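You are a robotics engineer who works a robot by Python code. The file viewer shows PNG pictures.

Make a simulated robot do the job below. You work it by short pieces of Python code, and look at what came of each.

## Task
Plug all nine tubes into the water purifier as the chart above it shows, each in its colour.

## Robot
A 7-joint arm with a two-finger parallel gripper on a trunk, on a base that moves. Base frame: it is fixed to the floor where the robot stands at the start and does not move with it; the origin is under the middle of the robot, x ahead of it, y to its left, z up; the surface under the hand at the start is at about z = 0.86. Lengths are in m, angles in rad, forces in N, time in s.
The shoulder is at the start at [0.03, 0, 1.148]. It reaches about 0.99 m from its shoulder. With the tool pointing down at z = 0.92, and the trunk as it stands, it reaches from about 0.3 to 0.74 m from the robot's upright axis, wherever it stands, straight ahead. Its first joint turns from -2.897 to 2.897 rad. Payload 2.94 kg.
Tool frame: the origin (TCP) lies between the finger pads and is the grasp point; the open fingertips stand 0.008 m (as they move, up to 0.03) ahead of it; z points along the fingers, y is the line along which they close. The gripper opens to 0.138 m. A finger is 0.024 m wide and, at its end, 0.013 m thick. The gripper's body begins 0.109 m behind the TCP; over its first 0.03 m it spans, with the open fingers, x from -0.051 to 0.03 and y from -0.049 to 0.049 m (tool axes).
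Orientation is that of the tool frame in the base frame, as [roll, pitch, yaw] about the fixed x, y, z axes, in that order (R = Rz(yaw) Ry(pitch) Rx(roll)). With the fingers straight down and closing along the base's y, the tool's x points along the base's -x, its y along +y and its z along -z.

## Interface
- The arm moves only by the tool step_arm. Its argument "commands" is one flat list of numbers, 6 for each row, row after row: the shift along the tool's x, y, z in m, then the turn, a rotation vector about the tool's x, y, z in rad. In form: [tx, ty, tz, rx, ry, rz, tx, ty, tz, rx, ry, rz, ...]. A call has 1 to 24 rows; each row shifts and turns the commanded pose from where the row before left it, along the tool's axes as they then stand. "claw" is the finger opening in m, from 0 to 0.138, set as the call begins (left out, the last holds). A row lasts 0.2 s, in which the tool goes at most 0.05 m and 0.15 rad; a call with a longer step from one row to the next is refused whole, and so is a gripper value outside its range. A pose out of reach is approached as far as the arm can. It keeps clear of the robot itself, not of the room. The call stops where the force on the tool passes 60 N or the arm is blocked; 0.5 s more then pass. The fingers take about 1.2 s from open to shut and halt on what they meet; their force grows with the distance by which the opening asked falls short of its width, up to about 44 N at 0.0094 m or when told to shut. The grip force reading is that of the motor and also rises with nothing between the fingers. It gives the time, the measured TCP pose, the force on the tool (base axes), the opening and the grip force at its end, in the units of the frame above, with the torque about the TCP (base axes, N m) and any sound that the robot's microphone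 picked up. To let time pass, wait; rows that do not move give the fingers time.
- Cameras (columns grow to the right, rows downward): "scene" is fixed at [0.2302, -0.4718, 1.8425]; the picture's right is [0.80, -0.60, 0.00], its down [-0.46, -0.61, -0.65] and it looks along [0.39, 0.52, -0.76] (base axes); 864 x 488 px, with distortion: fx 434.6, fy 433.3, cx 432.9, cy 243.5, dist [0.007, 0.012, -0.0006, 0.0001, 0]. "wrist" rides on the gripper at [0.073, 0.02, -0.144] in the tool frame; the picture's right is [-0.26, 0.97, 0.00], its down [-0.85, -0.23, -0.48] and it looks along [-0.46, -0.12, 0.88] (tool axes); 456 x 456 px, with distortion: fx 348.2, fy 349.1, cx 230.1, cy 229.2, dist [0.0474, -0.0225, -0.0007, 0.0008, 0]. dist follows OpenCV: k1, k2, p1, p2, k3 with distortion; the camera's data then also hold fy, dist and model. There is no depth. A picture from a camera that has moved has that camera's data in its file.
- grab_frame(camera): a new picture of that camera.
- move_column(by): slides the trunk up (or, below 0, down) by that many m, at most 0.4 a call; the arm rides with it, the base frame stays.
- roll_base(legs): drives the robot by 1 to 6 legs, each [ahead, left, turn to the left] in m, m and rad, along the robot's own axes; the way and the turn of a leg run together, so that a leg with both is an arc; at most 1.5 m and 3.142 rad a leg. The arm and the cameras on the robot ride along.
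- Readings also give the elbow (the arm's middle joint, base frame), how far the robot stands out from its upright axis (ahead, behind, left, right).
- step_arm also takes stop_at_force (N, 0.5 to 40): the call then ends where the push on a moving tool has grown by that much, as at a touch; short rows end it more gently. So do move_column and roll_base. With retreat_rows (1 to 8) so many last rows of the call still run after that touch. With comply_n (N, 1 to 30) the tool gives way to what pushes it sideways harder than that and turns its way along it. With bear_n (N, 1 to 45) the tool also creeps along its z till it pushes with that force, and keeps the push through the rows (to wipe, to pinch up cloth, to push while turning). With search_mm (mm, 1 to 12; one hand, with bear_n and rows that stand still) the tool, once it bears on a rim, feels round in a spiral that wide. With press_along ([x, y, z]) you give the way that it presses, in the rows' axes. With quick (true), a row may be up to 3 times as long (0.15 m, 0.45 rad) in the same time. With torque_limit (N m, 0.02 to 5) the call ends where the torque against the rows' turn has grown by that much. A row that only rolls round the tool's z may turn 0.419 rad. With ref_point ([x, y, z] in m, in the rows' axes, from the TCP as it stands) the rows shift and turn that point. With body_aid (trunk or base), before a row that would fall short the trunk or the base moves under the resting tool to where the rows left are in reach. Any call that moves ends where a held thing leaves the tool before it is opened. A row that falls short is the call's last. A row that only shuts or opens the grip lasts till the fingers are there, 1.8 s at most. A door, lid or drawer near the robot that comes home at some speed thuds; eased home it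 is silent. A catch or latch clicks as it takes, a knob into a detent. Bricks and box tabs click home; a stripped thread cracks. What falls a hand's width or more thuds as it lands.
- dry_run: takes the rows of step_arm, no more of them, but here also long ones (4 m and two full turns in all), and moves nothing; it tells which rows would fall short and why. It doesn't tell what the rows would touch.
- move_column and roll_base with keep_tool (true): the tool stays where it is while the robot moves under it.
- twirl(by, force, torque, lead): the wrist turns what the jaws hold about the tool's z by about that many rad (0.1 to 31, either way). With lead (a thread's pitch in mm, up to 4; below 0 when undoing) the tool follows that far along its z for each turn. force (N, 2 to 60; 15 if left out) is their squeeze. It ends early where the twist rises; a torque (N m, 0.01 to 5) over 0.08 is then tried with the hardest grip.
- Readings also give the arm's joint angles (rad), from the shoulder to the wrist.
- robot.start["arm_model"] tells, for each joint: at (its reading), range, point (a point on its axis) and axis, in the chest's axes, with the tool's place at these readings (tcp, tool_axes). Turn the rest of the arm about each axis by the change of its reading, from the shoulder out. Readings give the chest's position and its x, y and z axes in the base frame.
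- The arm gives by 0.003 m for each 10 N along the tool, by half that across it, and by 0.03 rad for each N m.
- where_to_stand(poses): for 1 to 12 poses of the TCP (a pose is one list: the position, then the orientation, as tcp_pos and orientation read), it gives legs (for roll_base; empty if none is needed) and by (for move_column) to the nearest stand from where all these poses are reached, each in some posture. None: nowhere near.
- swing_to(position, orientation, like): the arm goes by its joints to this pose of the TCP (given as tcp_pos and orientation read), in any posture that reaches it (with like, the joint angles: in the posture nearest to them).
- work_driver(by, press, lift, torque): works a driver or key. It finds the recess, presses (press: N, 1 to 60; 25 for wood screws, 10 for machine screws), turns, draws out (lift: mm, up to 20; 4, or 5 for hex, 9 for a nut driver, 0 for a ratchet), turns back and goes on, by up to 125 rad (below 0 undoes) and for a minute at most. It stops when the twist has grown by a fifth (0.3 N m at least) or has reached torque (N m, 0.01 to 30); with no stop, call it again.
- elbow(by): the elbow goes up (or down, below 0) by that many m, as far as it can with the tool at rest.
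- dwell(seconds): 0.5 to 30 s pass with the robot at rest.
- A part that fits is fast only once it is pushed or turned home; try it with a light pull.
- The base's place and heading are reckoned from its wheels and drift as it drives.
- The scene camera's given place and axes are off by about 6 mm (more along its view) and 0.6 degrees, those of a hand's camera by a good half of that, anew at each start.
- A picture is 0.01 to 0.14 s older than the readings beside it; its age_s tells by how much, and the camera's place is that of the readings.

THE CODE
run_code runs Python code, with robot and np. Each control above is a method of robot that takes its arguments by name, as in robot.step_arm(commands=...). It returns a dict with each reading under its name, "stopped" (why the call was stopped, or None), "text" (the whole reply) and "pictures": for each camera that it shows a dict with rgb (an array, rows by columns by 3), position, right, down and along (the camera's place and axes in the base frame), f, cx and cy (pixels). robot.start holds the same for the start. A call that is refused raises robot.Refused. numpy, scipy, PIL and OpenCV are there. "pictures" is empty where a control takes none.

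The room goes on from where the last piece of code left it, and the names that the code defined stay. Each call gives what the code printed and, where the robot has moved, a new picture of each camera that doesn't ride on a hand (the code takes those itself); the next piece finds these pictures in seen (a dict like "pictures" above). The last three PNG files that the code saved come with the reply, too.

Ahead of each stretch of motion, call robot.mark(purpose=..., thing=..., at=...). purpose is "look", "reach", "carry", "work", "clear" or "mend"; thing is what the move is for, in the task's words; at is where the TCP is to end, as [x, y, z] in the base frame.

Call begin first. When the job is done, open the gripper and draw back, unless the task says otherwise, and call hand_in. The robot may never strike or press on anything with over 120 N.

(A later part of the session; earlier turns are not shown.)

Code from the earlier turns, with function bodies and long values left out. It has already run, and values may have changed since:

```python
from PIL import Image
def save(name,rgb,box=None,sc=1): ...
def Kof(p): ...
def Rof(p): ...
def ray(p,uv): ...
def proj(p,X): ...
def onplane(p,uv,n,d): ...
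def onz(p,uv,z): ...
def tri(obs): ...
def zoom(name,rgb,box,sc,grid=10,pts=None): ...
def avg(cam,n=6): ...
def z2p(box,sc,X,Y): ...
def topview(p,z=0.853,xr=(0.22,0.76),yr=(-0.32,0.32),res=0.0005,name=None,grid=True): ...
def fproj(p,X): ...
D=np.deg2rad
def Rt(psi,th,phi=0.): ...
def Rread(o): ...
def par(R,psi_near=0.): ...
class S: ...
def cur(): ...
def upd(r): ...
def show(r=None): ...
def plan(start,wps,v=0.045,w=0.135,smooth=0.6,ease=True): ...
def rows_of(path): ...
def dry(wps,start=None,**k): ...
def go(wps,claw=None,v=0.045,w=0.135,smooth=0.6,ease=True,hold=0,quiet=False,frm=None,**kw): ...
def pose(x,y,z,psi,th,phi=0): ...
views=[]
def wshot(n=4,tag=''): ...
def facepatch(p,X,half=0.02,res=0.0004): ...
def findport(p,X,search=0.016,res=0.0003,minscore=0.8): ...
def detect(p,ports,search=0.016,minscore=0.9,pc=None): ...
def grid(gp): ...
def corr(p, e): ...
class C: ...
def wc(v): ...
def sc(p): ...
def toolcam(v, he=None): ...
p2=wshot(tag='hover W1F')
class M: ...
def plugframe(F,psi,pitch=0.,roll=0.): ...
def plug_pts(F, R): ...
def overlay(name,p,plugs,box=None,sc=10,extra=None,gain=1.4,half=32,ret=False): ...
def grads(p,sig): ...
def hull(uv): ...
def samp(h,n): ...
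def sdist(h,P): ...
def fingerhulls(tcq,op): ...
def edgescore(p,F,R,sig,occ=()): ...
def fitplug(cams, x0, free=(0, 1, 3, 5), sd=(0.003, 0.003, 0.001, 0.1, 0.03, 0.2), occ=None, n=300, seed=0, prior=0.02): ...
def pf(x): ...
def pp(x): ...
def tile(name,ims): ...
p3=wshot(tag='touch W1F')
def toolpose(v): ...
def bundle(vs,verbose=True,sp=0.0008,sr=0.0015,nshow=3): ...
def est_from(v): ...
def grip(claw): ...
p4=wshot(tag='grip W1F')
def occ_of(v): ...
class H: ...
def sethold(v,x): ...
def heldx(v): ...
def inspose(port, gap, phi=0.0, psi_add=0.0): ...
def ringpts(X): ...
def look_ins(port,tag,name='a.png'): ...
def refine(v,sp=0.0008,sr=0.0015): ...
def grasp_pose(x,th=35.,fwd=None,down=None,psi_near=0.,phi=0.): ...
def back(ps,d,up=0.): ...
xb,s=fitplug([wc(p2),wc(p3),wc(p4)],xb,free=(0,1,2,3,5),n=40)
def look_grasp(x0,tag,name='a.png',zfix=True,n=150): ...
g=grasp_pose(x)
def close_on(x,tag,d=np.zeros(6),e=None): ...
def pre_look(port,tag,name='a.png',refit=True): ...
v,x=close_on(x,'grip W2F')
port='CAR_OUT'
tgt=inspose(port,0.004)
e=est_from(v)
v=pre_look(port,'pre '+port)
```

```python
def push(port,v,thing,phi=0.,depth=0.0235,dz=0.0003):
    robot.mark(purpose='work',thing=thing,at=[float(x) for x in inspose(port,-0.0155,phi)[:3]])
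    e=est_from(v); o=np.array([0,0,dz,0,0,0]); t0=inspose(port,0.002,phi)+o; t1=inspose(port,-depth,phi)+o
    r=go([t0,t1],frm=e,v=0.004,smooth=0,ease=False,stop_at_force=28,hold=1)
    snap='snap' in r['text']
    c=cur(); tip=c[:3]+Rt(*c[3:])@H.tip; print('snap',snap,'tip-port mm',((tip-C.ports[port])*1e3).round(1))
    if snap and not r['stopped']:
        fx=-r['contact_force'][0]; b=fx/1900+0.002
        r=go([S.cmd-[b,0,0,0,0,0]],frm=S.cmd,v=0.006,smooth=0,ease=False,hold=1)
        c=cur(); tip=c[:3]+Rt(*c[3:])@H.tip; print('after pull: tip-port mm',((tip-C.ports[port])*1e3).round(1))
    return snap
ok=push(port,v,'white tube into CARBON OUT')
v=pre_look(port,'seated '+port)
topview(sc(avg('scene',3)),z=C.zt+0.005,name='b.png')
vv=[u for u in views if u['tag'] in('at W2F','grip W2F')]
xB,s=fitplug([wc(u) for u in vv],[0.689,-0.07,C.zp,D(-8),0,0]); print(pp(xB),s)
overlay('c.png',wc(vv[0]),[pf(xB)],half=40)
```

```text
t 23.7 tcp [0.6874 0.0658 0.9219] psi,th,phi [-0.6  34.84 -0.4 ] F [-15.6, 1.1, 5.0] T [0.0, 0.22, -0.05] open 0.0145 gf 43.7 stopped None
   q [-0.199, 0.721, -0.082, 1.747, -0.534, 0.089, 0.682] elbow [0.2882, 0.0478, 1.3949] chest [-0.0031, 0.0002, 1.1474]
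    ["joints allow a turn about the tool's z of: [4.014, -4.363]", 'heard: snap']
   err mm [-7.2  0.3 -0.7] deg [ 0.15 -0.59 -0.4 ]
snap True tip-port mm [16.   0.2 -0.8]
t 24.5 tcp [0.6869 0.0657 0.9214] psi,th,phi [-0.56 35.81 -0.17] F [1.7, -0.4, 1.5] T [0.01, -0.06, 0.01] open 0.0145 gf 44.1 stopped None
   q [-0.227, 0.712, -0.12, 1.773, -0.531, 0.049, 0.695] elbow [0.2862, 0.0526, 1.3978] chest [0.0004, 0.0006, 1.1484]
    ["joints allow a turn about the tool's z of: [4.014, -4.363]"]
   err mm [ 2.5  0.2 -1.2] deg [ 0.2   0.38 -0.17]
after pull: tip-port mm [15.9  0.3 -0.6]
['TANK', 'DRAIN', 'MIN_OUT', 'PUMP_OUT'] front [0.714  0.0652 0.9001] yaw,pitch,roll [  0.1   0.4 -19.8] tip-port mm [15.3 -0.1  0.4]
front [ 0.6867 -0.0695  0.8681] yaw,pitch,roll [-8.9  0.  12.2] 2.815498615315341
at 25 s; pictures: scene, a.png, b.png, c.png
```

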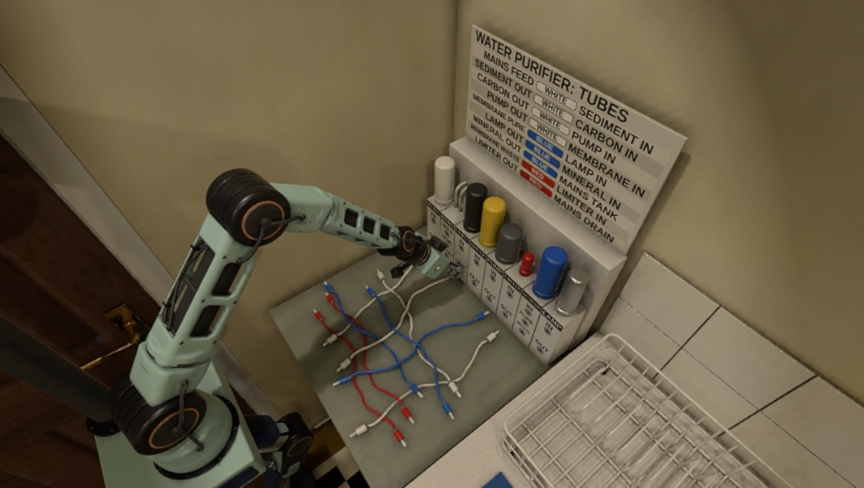

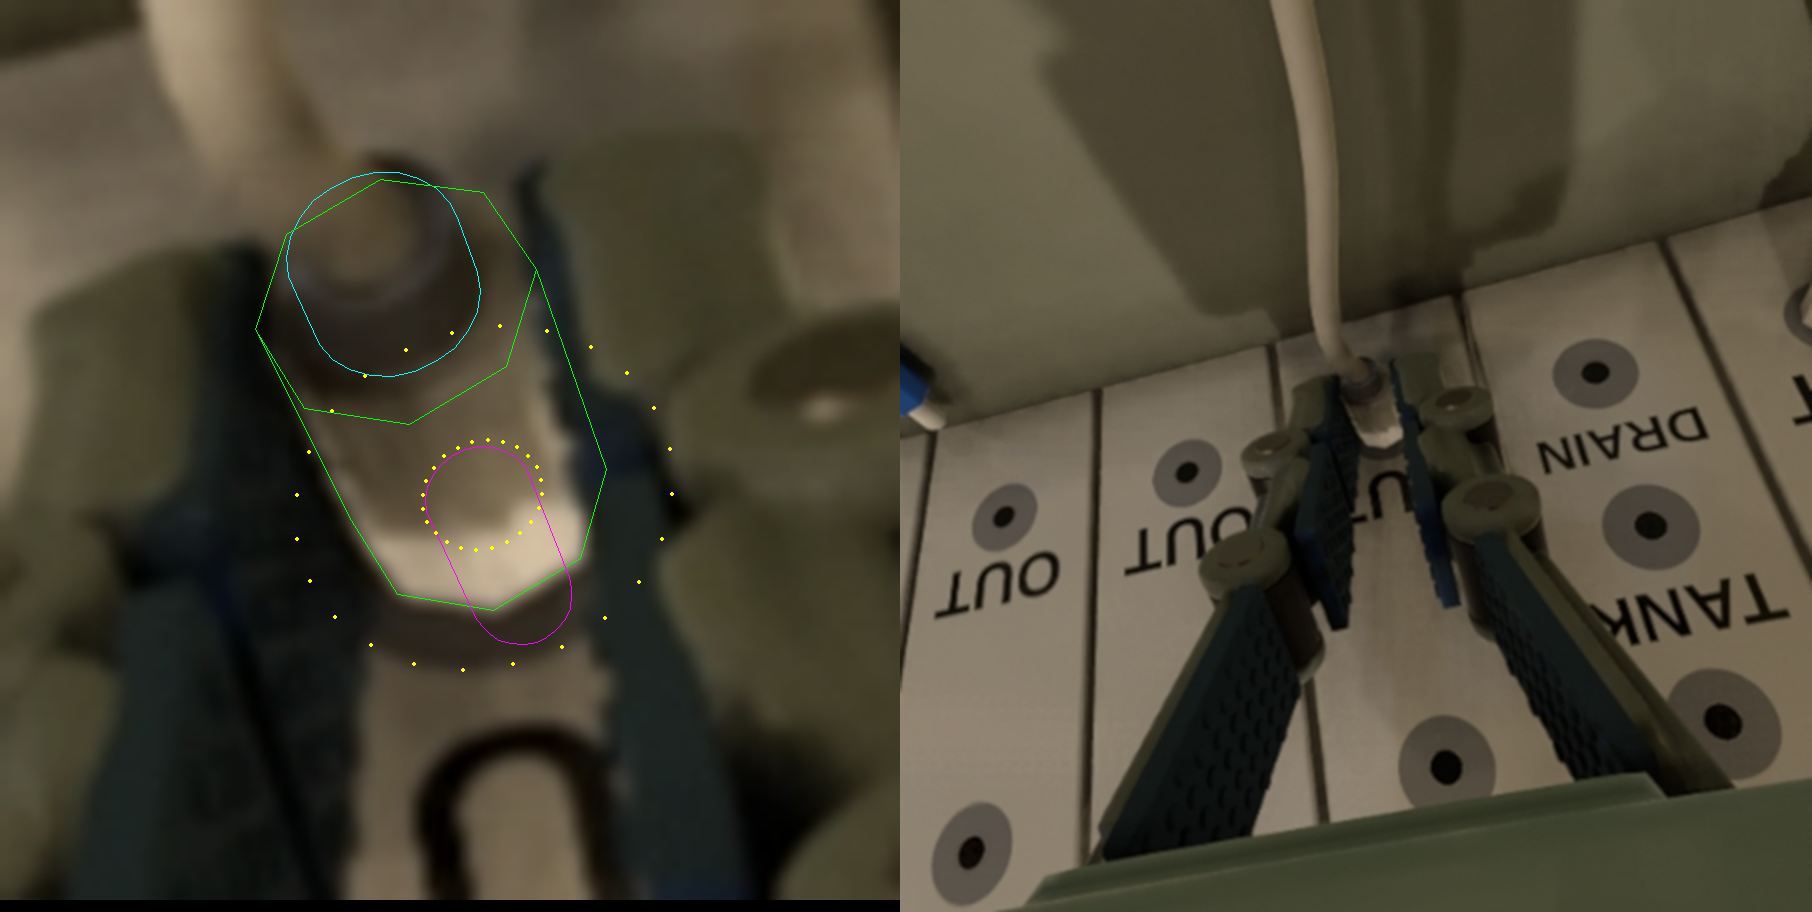

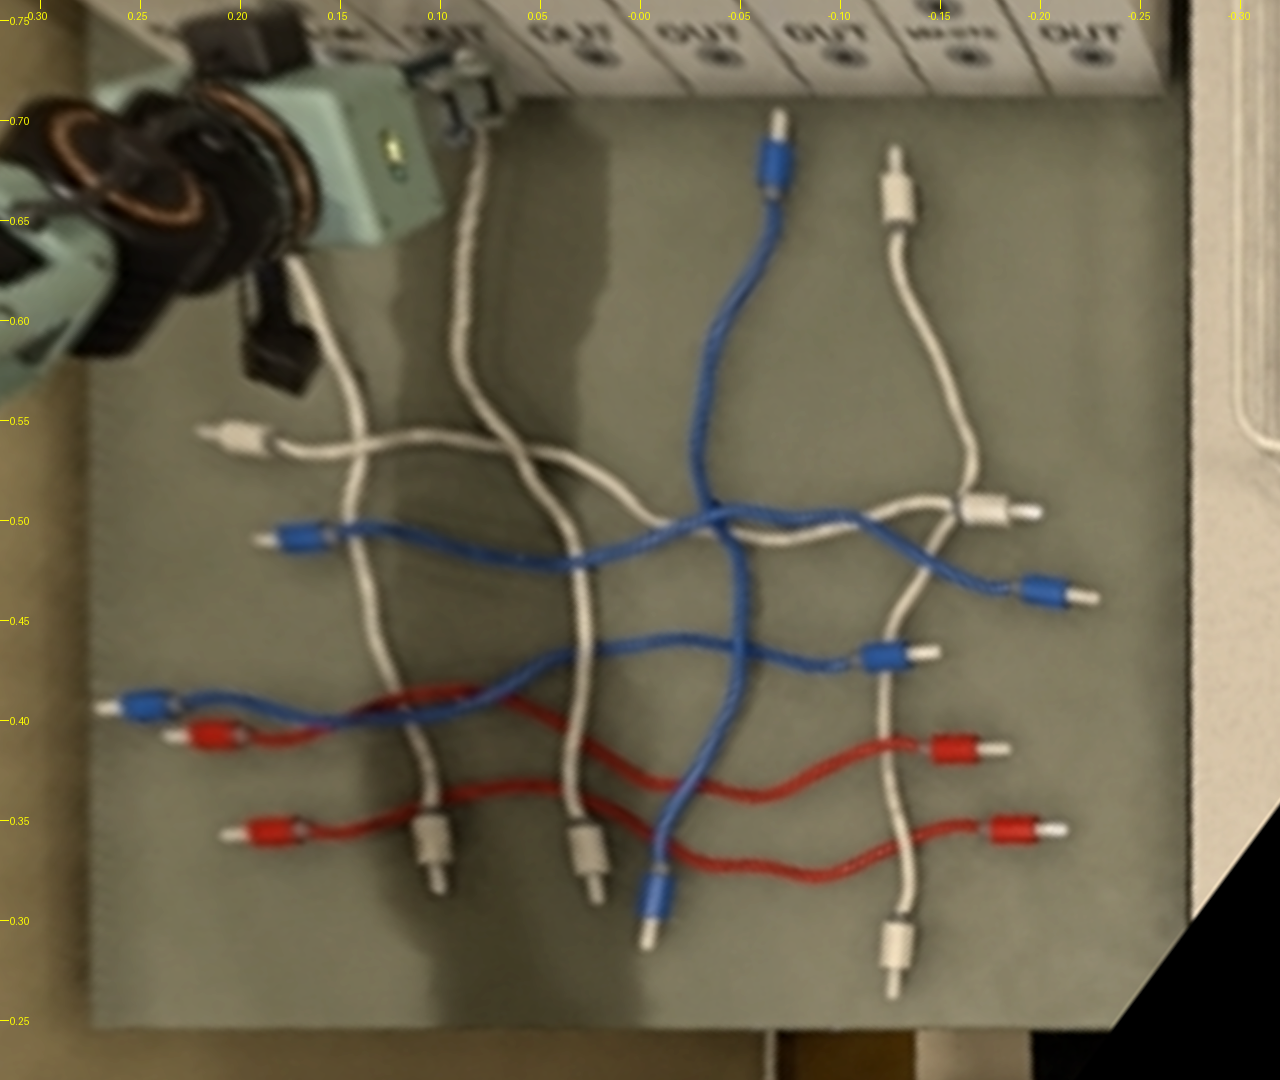

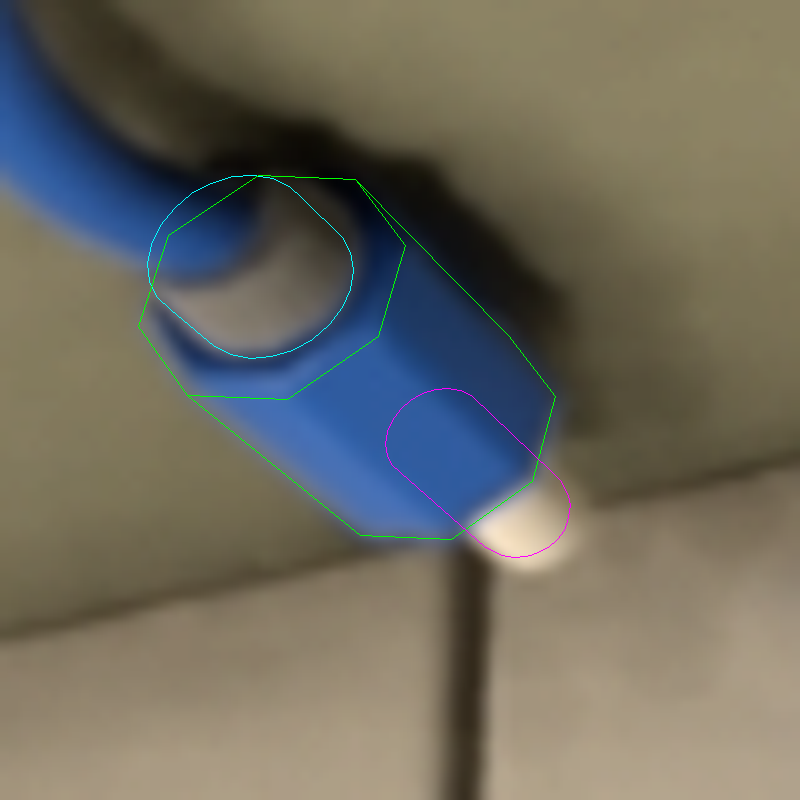

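```python
def release(thing,claw=0.03):
    robot.mark(purpose='clear',thing=thing,at=[float(x) for x in back(cur(),0.04)[:3]])
    r=robot.step_arm(commands=[0,0,0,0,0,0],claw=claw); upd(r); print('released',r['opening'],r['contact_force'])
release('white tube in CARBON OUT')
g=grasp_pose(xB); g[2]=C.zp+0.0241
robot.mark(purpose='reach',thing='blue tube, plug nearest the purifier',at=[float(x) for x in g[:3]])
e=S.cmd
go([back(e,0.035),back(g,0.03,0.02),back(g,0.006,0.006),g],frm=e,v=0.035)
def look_grasp(x0,tag,name='a.png',zfix=True,n=200,free=(0,1,3,4,5),sd=(0.002,0.002,0.001,0.06,0.03,0.25),th=35):
    v=wshot(tag=tag); d=detect(v,C.ports,0.006,minscore=0.95,pc=wc(v)); refine(v)
    x0=np.array(x0,float)
    if zfix: x0[2]=C.zp
    x,s=fitplug([wc(v)],x0,occ=[occ_of(v)],n=n,sd=sd,free=free); print(list(d),pp(x),round(s,2))
    tile(name,[overlay('',wc(v),[pf(x)],ret=True,sc=10,half=45),Image.fromarray(v['rgb']).resize((912,912),Image.LANCZOS)])
    e=est_from(v); g=grasp_pose(x,th,psi_near=e[3]); print('correction mm',((g-e)[:3]*1e3).round(1),np.rad2deg(g-e)[3:].round(1))
    return v,x
v,x=look_grasp(xB,'at B3F')
```

```text
released 0.0305 [0.0, 0.3, -0.7]
t 27.3 tcp [ 0.6586 -0.0646  0.8919] psi,th,phi [-8.98 35.24  0.07] F [0.4, 0.9, -0.4] T [-0.04, 0.02, 0.01] open 0.0305 gf 0.1 stopped None
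   q [-0.026, 0.731, -0.143, 1.868, -0.511, -0.072, 0.63] elbow [0.2933, 0.0018, 1.3913] chest [-0.0001, 0.0005, 1.1485]
    ["joints allow a turn about the tool's z of: [5.236, -5.411]"]
   err mm [-1.8  0.7 -0.3] deg [-0.04  0.24  0.07]
['MIN_OUT', 'WASTE', 'LAMP_OUT'] front [ 0.6879 -0.0687  0.8681] yaw,pitch,roll [-8.3  1.2 12.5] 2.78
correction mm [ 1.6  0.1 -0.7] [ 0.6 -0.2  0.1]
at 27 s; pictures: scene, a.png
```

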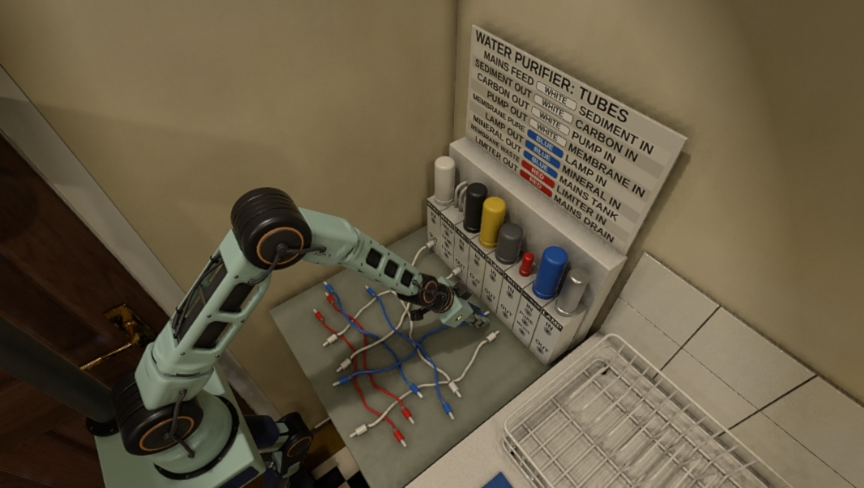

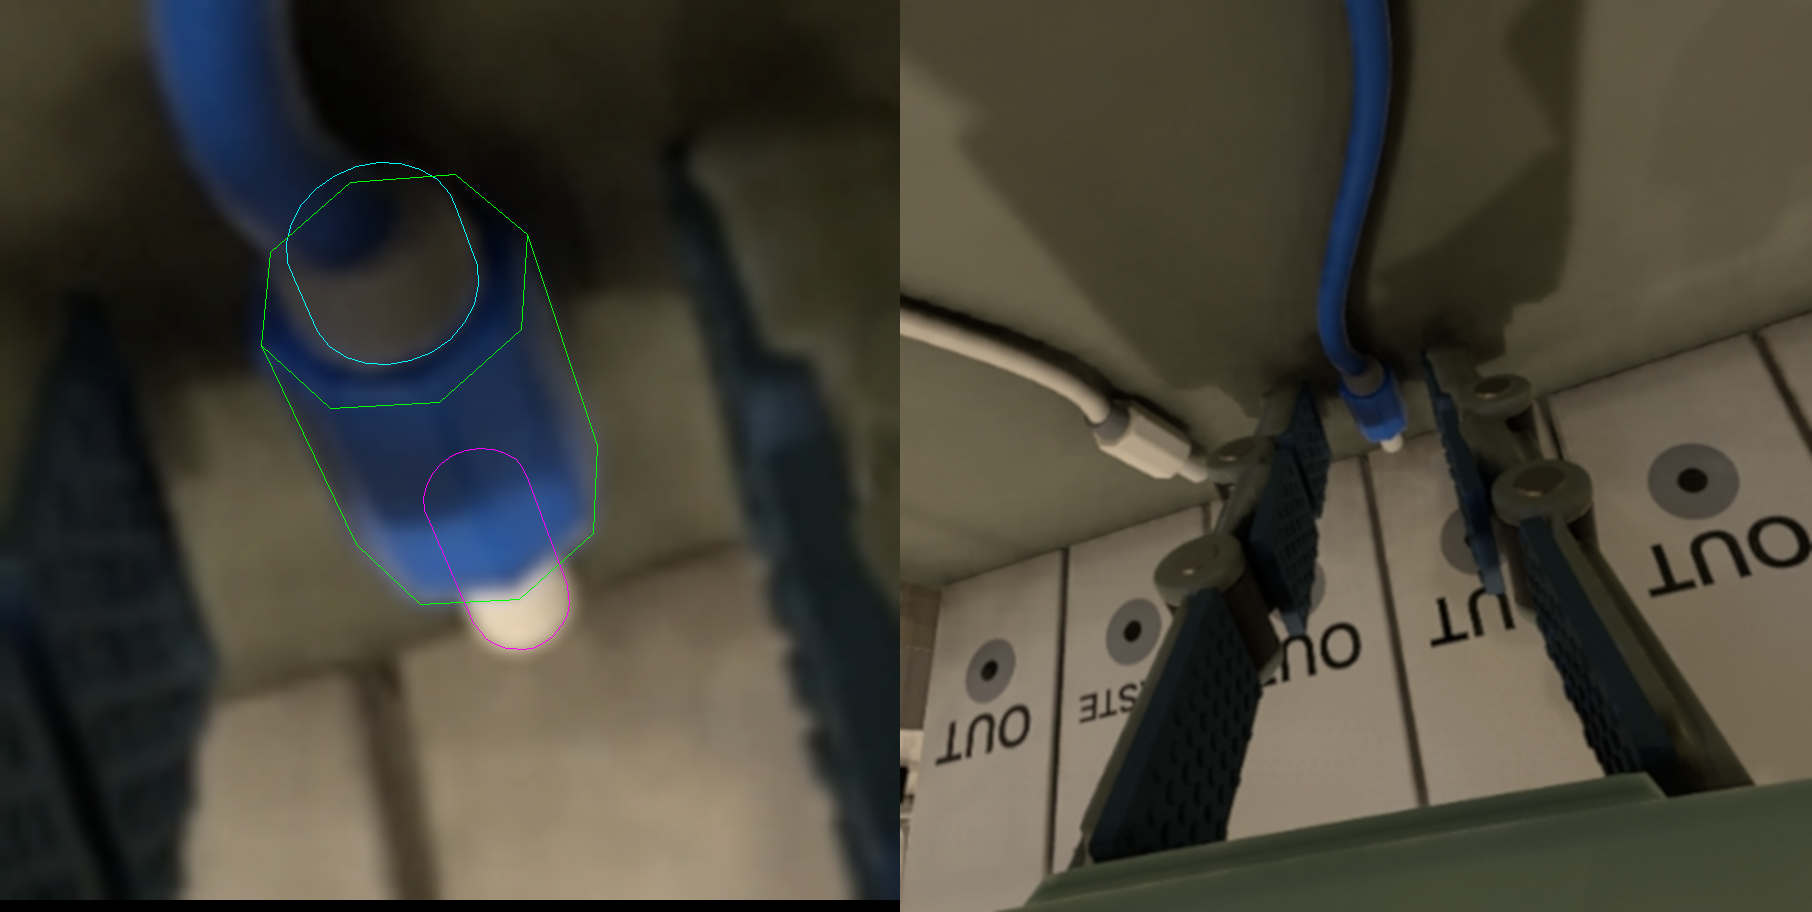

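```python
vB=v
v,x=close_on(x,'grip B3F')
im1=overlay('',wc(v),[pf(x)],ret=True,sc=8,half=45)
xW3,s=fitplug([wc(v),wc(vB)],[0.67,-0.129,C.zp,D(2),0,0],occ=[occ_of(v),occ_of(vB)]); print('W3F',pp(xW3),s)
tile('b.png',[im1,overlay('',wc(v),[pf(xW3)],ret=True,sc=8,half=45)])
assert 0.011<S.last['opening']<0.017
port='MIN_OUT'; tgt=inspose(port,0.004)
robot.mark(purpose='carry',thing='blue tube to MINERAL OUT',at=[float(x) for x in inspose(port,-0.016)[:3]])
e=est_from(v)
go([e+[-0.002,0.008,0.022,0,0,0],tgt-[0.006,0.004,0,0,0,0],tgt],frm=e,v=0.025)
v=pre_look(port,'pre '+port)
```

```text
t 28.0 tcp [ 0.6587 -0.0646  0.8918] psi,th,phi [-8.98 35.24  0.07] F [-0.1, 0.8, -0.5] T [0.01, -0.02, 0.0] open 0.0148 gf 43.7 stopped None
   q [-0.028, 0.731, -0.145, 1.868, -0.511, -0.072, 0.63] elbow [0.2974, 0.0042, 1.3932] chest [0.0, 0.0005, 1.1485]
    ['mean force: [0.22, -0.12, 0.05]', "joints allow a turn about the tool's z of: [5.236, -5.411]"]
front [ 0.6873 -0.0696  0.8681] yaw,pitch,roll [-7.4  1.1  4.7] 2.88
in hand: front [-0.0095  0.      0.0358] axis [-0.828  0.029  0.56 ] tilt 34.1 side 1.7
W3F front [ 0.6695 -0.128   0.8681] yaw,pitch,roll [ 2.7  0.  20. ] 3.675285408143701
t 29.7 tcp [0.6668 0.006  0.9244] psi,th,phi [-1.6  34.09 -0.03] F [-0.5, 0.1, -0.1] T [-0.01, -0.01, -0.04] open 0.0148 gf 43.7 stopped None
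   q [-0.016, 0.665, 0.003, 1.84, -0.541, 0.052, 0.576] elbow [0.279, 0.0055, 1.4075] chest [0.0, 0.0005, 1.1485]
    ["joints allow a turn about the tool's z of: [4.189, -4.363]"]
   err mm [ 0.  -0.2  0.3] deg [ 0.06  0.01 -0.03]
['LIM_OUT'] front [0.6938 0.0054 0.8999] yaw,pitch,roll [ 0.3 -0.1  4.5] tip-port mm [-4.9  0.1  0.1]
at 30 s; pictures: scene, b.png, a.png
```

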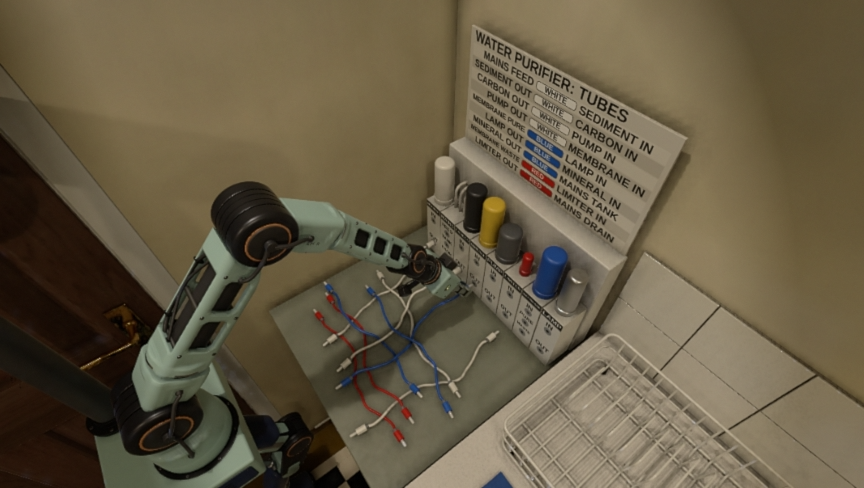

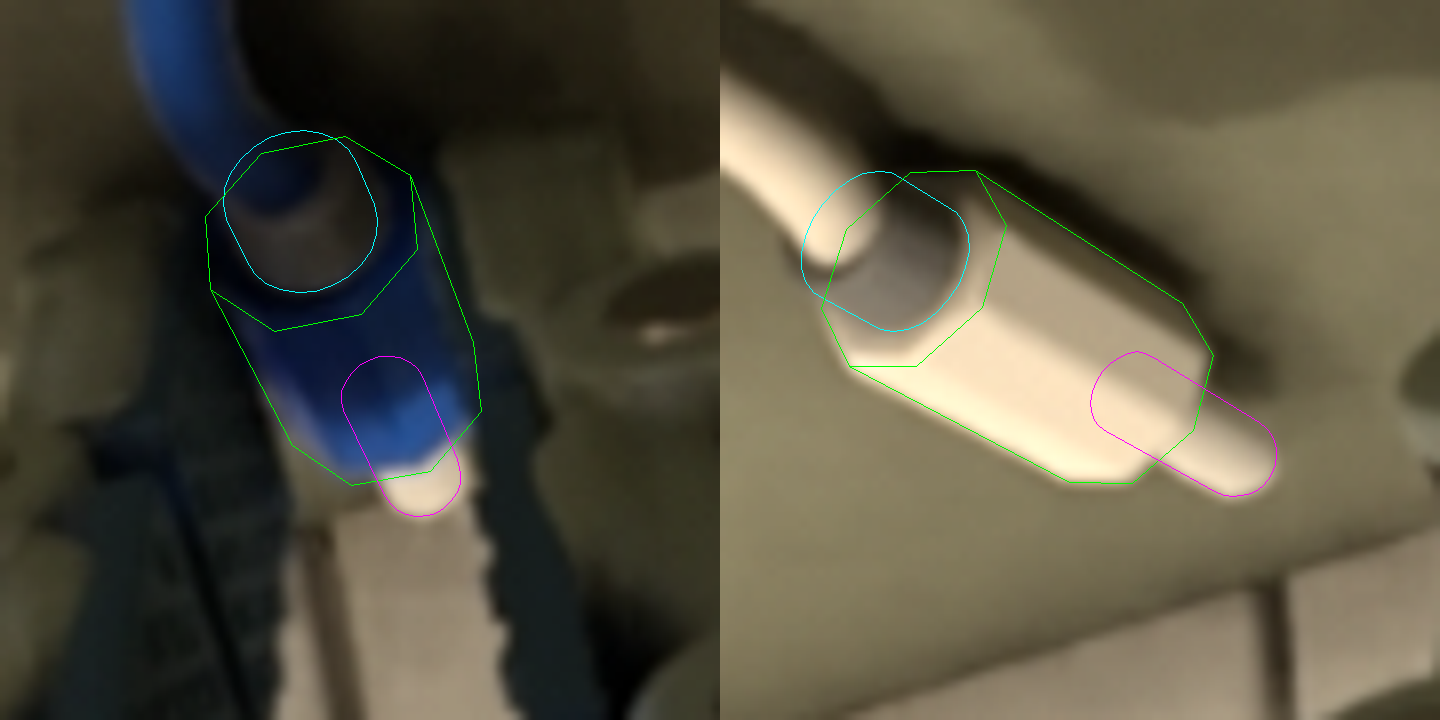

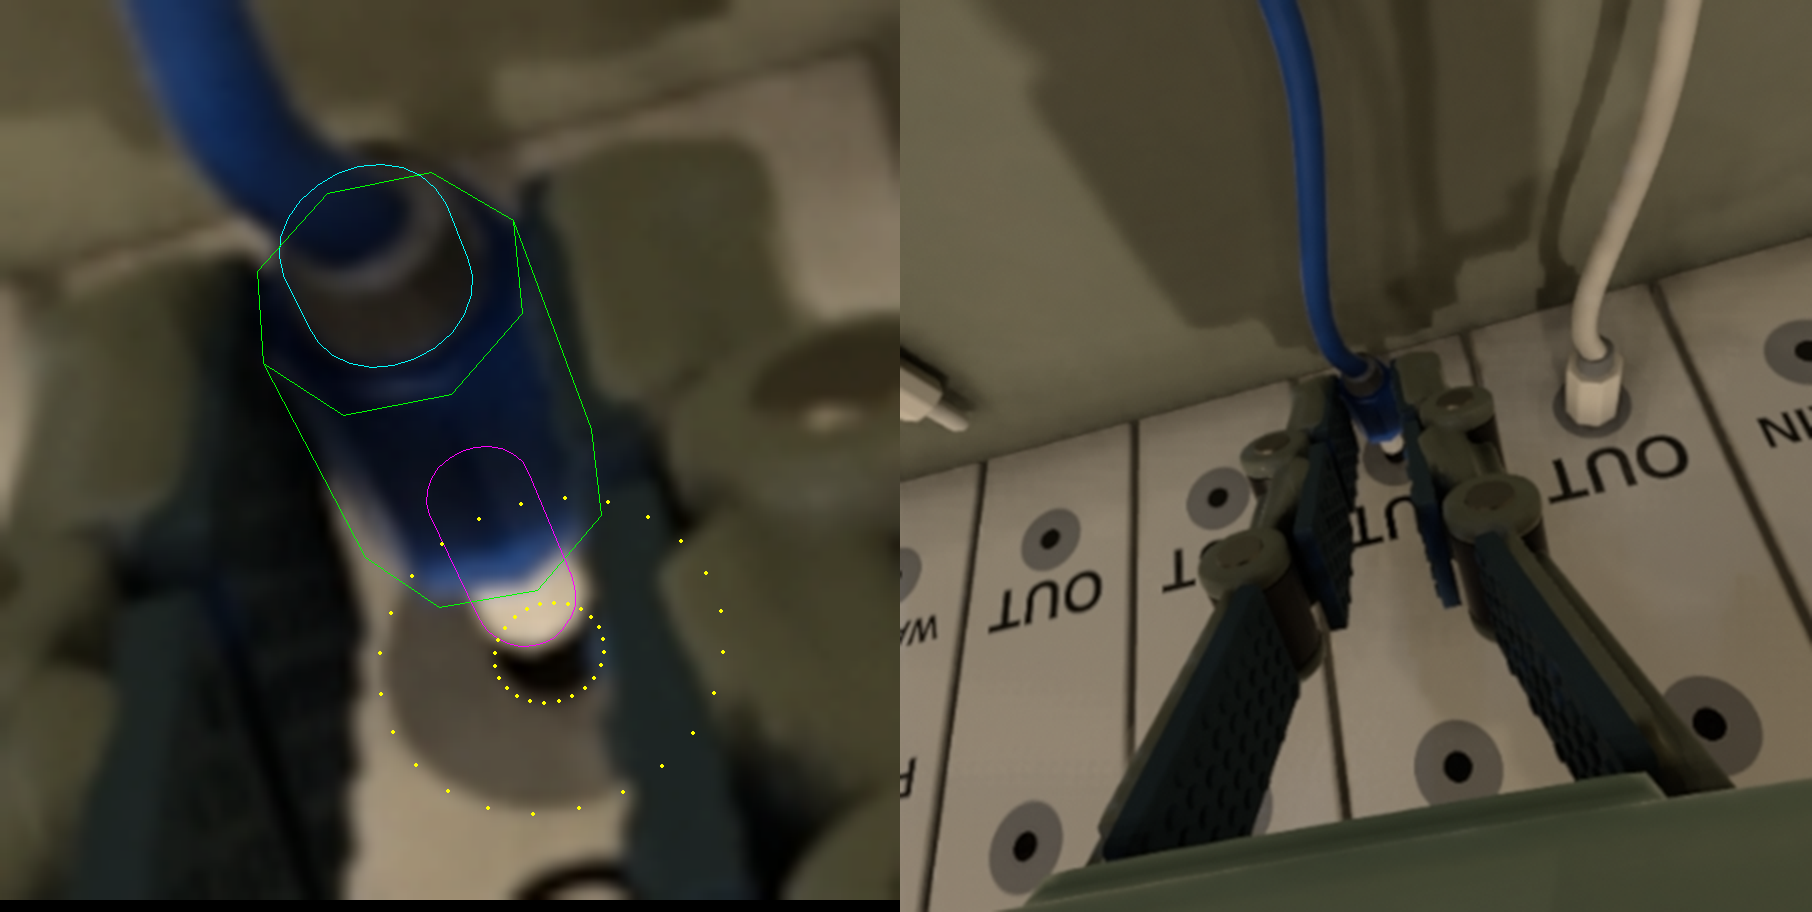

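```python
ok=push(port,v,'blue tube into MINERAL OUT',dz=0.0)
assert ok
release('blue tube in MINERAL OUT')
g=grasp_pose(xW3); g[2]=C.zp+0.024
robot.mark(purpose='reach',thing='third white tube, plug nearest the purifier',at=[float(x) for x in g[:3]])
e=S.cmd
go([back(e,0.035),back(g,0.03,0.02),back(g,0.006,0.006),g],frm=e,v=0.035)
v,x=look_grasp(xW3,'at W3F')
```

```text
t 31.8 tcp [0.6876 0.0065 0.9242] psi,th,phi [-1.69 33.29 -0.08] F [-17.5, 0.3, 4.7] T [0.02, 0.2, 0.12] open 0.0148 gf 44.6 stopped None
   q [0.03, 0.712, 0.066, 1.74, -0.534, 0.129, 0.548] elbow [0.2899, -0.005, 1.3968] chest [-0.0023, -0.0002, 1.1471]
    ["joints allow a turn about the tool's z of: [4.014, -4.189]", 'heard: snap']
   err mm [-6.7  0.3  0.1] deg [-0.03 -0.79 -0.08]
snap True tip-port mm [16.5  0.3 -0.5]
t 32.5 tcp [0.6868 0.0056 0.924 ] psi,th,phi [-1.91 34.38  0.03] F [4.1, 0.2, 0.0] T [0.02, -0.07, 0.07] open 0.0148 gf 43.4 stopped None
   q [0.0, 0.702, 0.028, 1.77, -0.532, 0.084, 0.565] elbow [0.2877, 0.001, 1.3995] chest [0.0005, 0.0001, 1.1471]
    ["joints allow a turn about the tool's z of: [4.189, -4.189]"]
   err mm [ 3.7 -0.6 -0.1] deg [-0.25  0.3   0.03]
after pull: tip-port mm [16.1 -0.7  0.2]
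released 0.0294 [-0.7, 0.1, -0.5]
t 35.6 tcp [ 0.6437 -0.1302  0.8907] psi,th,phi [ 2.49 34.84  0.07] F [0.5, 0.4, -1.0] T [0.0, 0.01, 0.0] open 0.0294 gf 0.0 stopped None
   q [0.543, 0.756, 0.321, 1.861, -0.656, -0.021, 0.25] elbow [0.2645, -0.1315, 1.3887] chest [-0.0005, 0.0008, 1.1483]
    ["joints allow a turn about the tool's z of: [5.061, -4.363]"]
   err mm [ 0.8 -0.9 -1.4] deg [-0.2  -0.16  0.07]
['PUMP_OUT', 'PURE', 'LAMP_OUT'] front [ 0.6694 -0.1287  0.8681] yaw,pitch,roll [ 3.8  0.3 19.7] 3.75
correction mm [-1.2 -0.4 -0.2] [ 1.3  0.  -0. ]
at 36 s; pictures: scene, a.png
```

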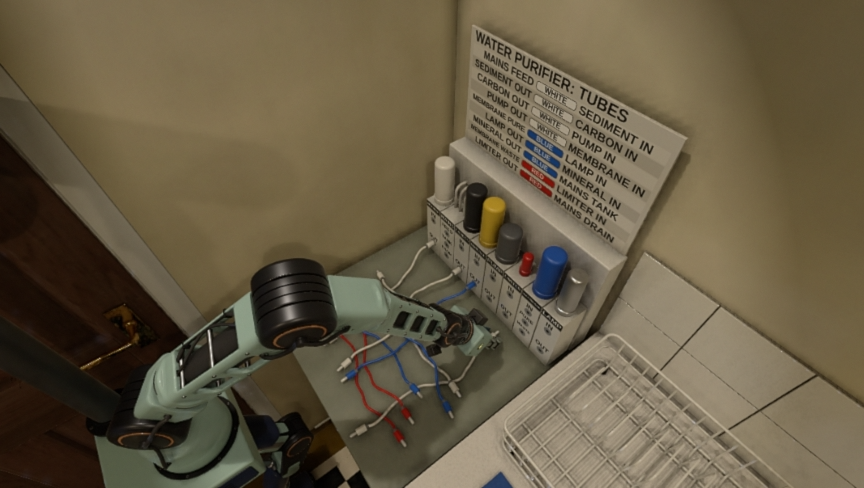

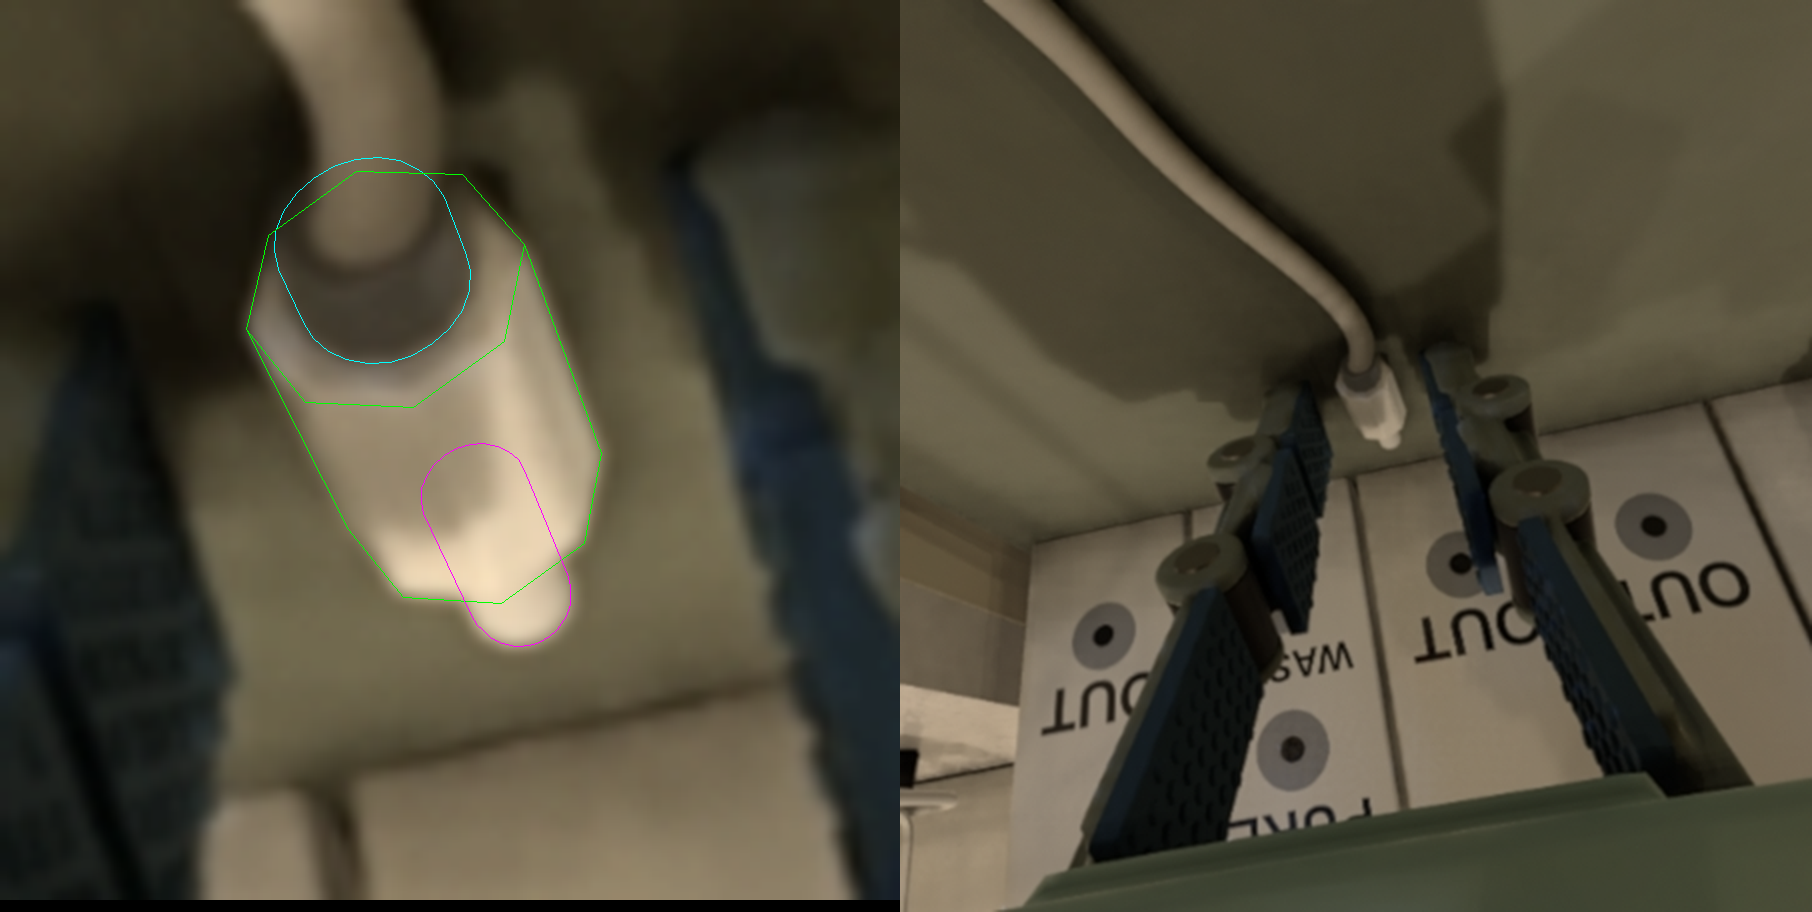

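```python
e=est_from(v)
v,x=close_on(x,'grip W3F',d=np.array([-0.0012,-0.0003,0,0,0,0]),e=e)
assert 0.011<S.last['opening']<0.017
port='PUMP_OUT'; tgt=inspose(port,0.004)
robot.mark(purpose='carry',thing='white tube to PUMP OUT',at=[float(x) for x in inspose(port,-0.016)[:3]])
e=est_from(v)
go([e+[0.002,0.008,0.022,0,0,0],tgt-[0.006,0.004,0,0,0,0],tgt],frm=e,v=0.025)
v=pre_look(port,'pre '+port)
```

```text
t 37.2 tcp [ 0.6429 -0.1306  0.8914] psi,th,phi [ 2.42 34.84 -0.03] F [0.2, 1.0, -0.9] T [-0.02, -0.02, 0.02] open 0.0145 gf 43.7 stopped None
   q [0.543, 0.754, 0.319, 1.864, -0.656, -0.023, 0.248] elbow [0.2645, -0.1315, 1.3887] chest [-0.0005, 0.0009, 1.1483]
    ['mean force: [-0.04, 0.1, 0.17]', "joints allow a turn about the tool's z of: [5.061, -4.363]"]
front [ 0.6694 -0.1291  0.8681] yaw,pitch,roll [ 3.2  0.4 23.2] 3.21
in hand: front [-0.0081  0.0002  0.0345] axis [-0.823  0.014  0.568] tilt 34.6 side 0.8
t 38.8 tcp [ 0.6698 -0.0546  0.9242] psi,th,phi [-0.63 34.84 -0.12] F [0.2, -0.8, 0.1] T [0.0, 0.0, 0.0] open 0.0145 gf 44.0 stopped None
   q [0.218, 0.675, 0.141, 1.834, -0.517, 0.038, 0.384] elbow [0.2788, -0.0533, 1.4076] chest [-0.0005, 0.0009, 1.1483]
    ["joints allow a turn about the tool's z of: [4.363, -4.189]"]
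   err mm [ 1.3 -0.2  0.7] deg [ 0.17  0.21 -0.12]
['LIM_OUT', 'MEM_IN', 'PURE', 'WASTE'] front [ 0.6942 -0.0544  0.9008] yaw,pitch,roll [ 0.2  0.1 23.2] tip-port mm [-4.5  0.2  1.1]
at 39 s; pictures: scene, a.png
```

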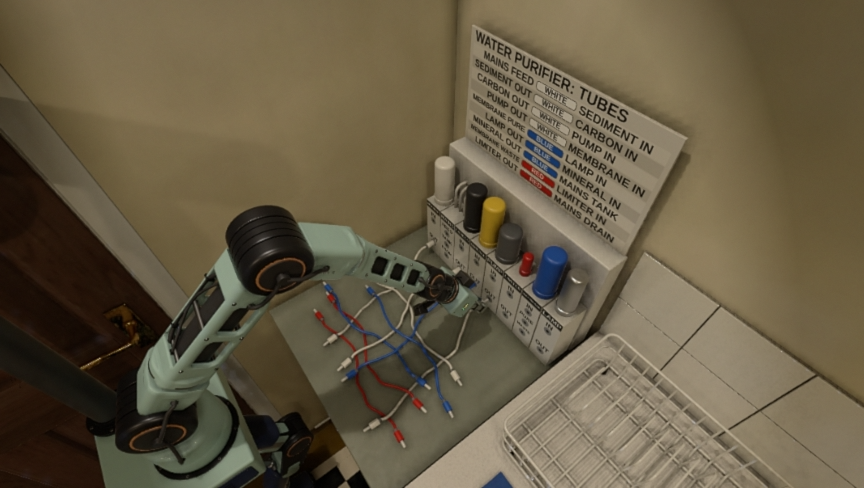

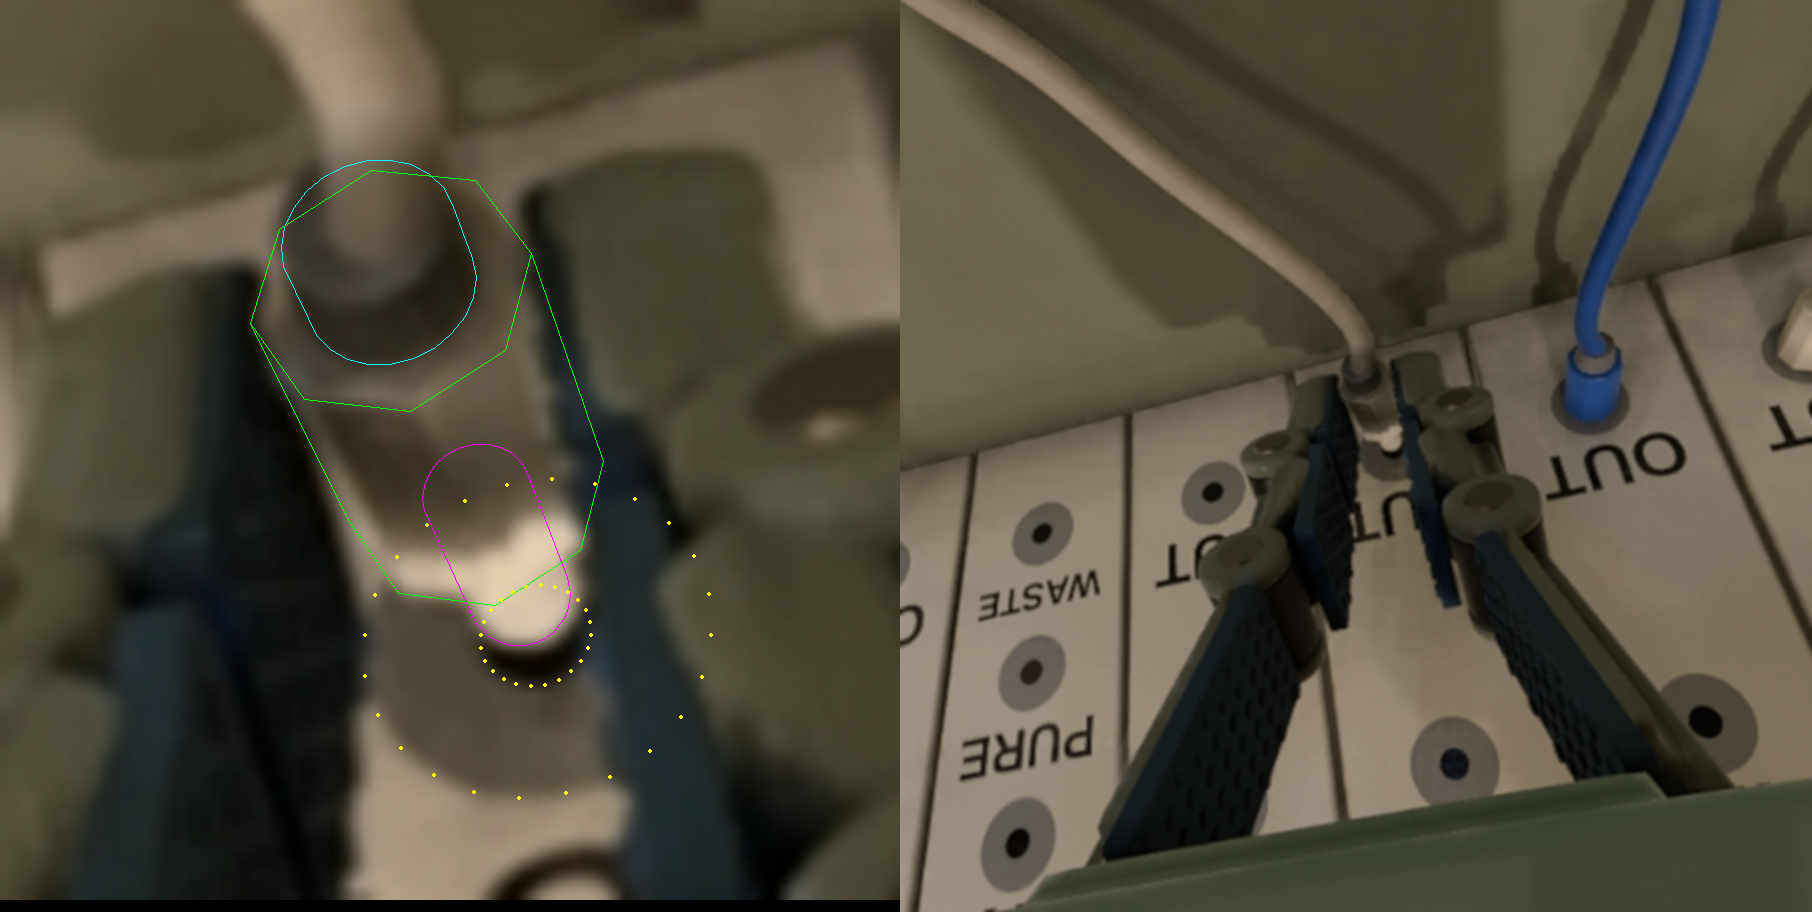

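```python
ok=push(port,v,'white tube into PUMP OUT',dz=0.0)
assert ok
release('white tube in PUMP OUT')
bundle([u for u in views if not u['tag'].startswith(('ins','pull','seated'))],nshow=1)
C.zp=C.gp[2]-0.0316; print(C.zp)
psc=avg('scene',4); topview(sc(psc),z=C.zt+0.006,name='b.png')
```

```text
t 40.9 tcp [ 0.6871 -0.0551  0.9238] psi,th,phi [-0.8  33.75 -0.03] F [-18.1, 0.0, 4.2] T [-0.05, 0.21, 0.14] open 0.0145 gf 43.6 stopped None
   q [0.253, 0.726, 0.199, 1.735, -0.513, 0.12, 0.361] elbow [0.2863, -0.0601, 1.3959] chest [-0.002, -0.0006, 1.148]
    ["joints allow a turn about the tool's z of: [4.363, -4.014]", 'heard: snap']
   err mm [-8.9 -0.7  0.3] deg [ 0.   -0.88 -0.03]
snap True tip-port mm [14.2 -0.7 -0.3]
t 41.7 tcp [ 0.6871 -0.0548  0.9232] psi,th,phi [-0.69 34.78  0.12] F [3.4, -1.7, -0.7] T [0.0, -0.02, 0.03] open 0.0145 gf 43.9 stopped None
   q [0.236, 0.714, 0.171, 1.763, -0.511, 0.079, 0.372] elbow [0.2838, -0.0553, 1.3969] chest [0.0004, 0.0012, 1.1475]
    ["joints allow a turn about the tool's z of: [4.363, -4.014]"]
   err mm [ 2.6 -0.4 -0.3] deg [0.11 0.15 0.12]
after pull: tip-port mm [14.7 -0.3 -0.1]
released 0.0294 [0.1, -0.3, -0.1]
grid [0.7142 0.0054 0.8995 0.0002 0.06   0.0451] sd [0.0012 0.0005 0.0016 0.0016 0.0001 0.0001]
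he [-0.0027 -0.0017 -0.0028  0.0024  0.0014 -0.0048] sd [0.0004 0.0011 0.0016 0.0018 0.0015 0.0009] L 0.0275
rms 0.4644793626843076
pre PUMP_OUT 4 [ 0.8 -0.5 -2.1  0.1 -0.1  0.1]
0.8678775797430786
at 42 s; pictures: scene, b.png
```

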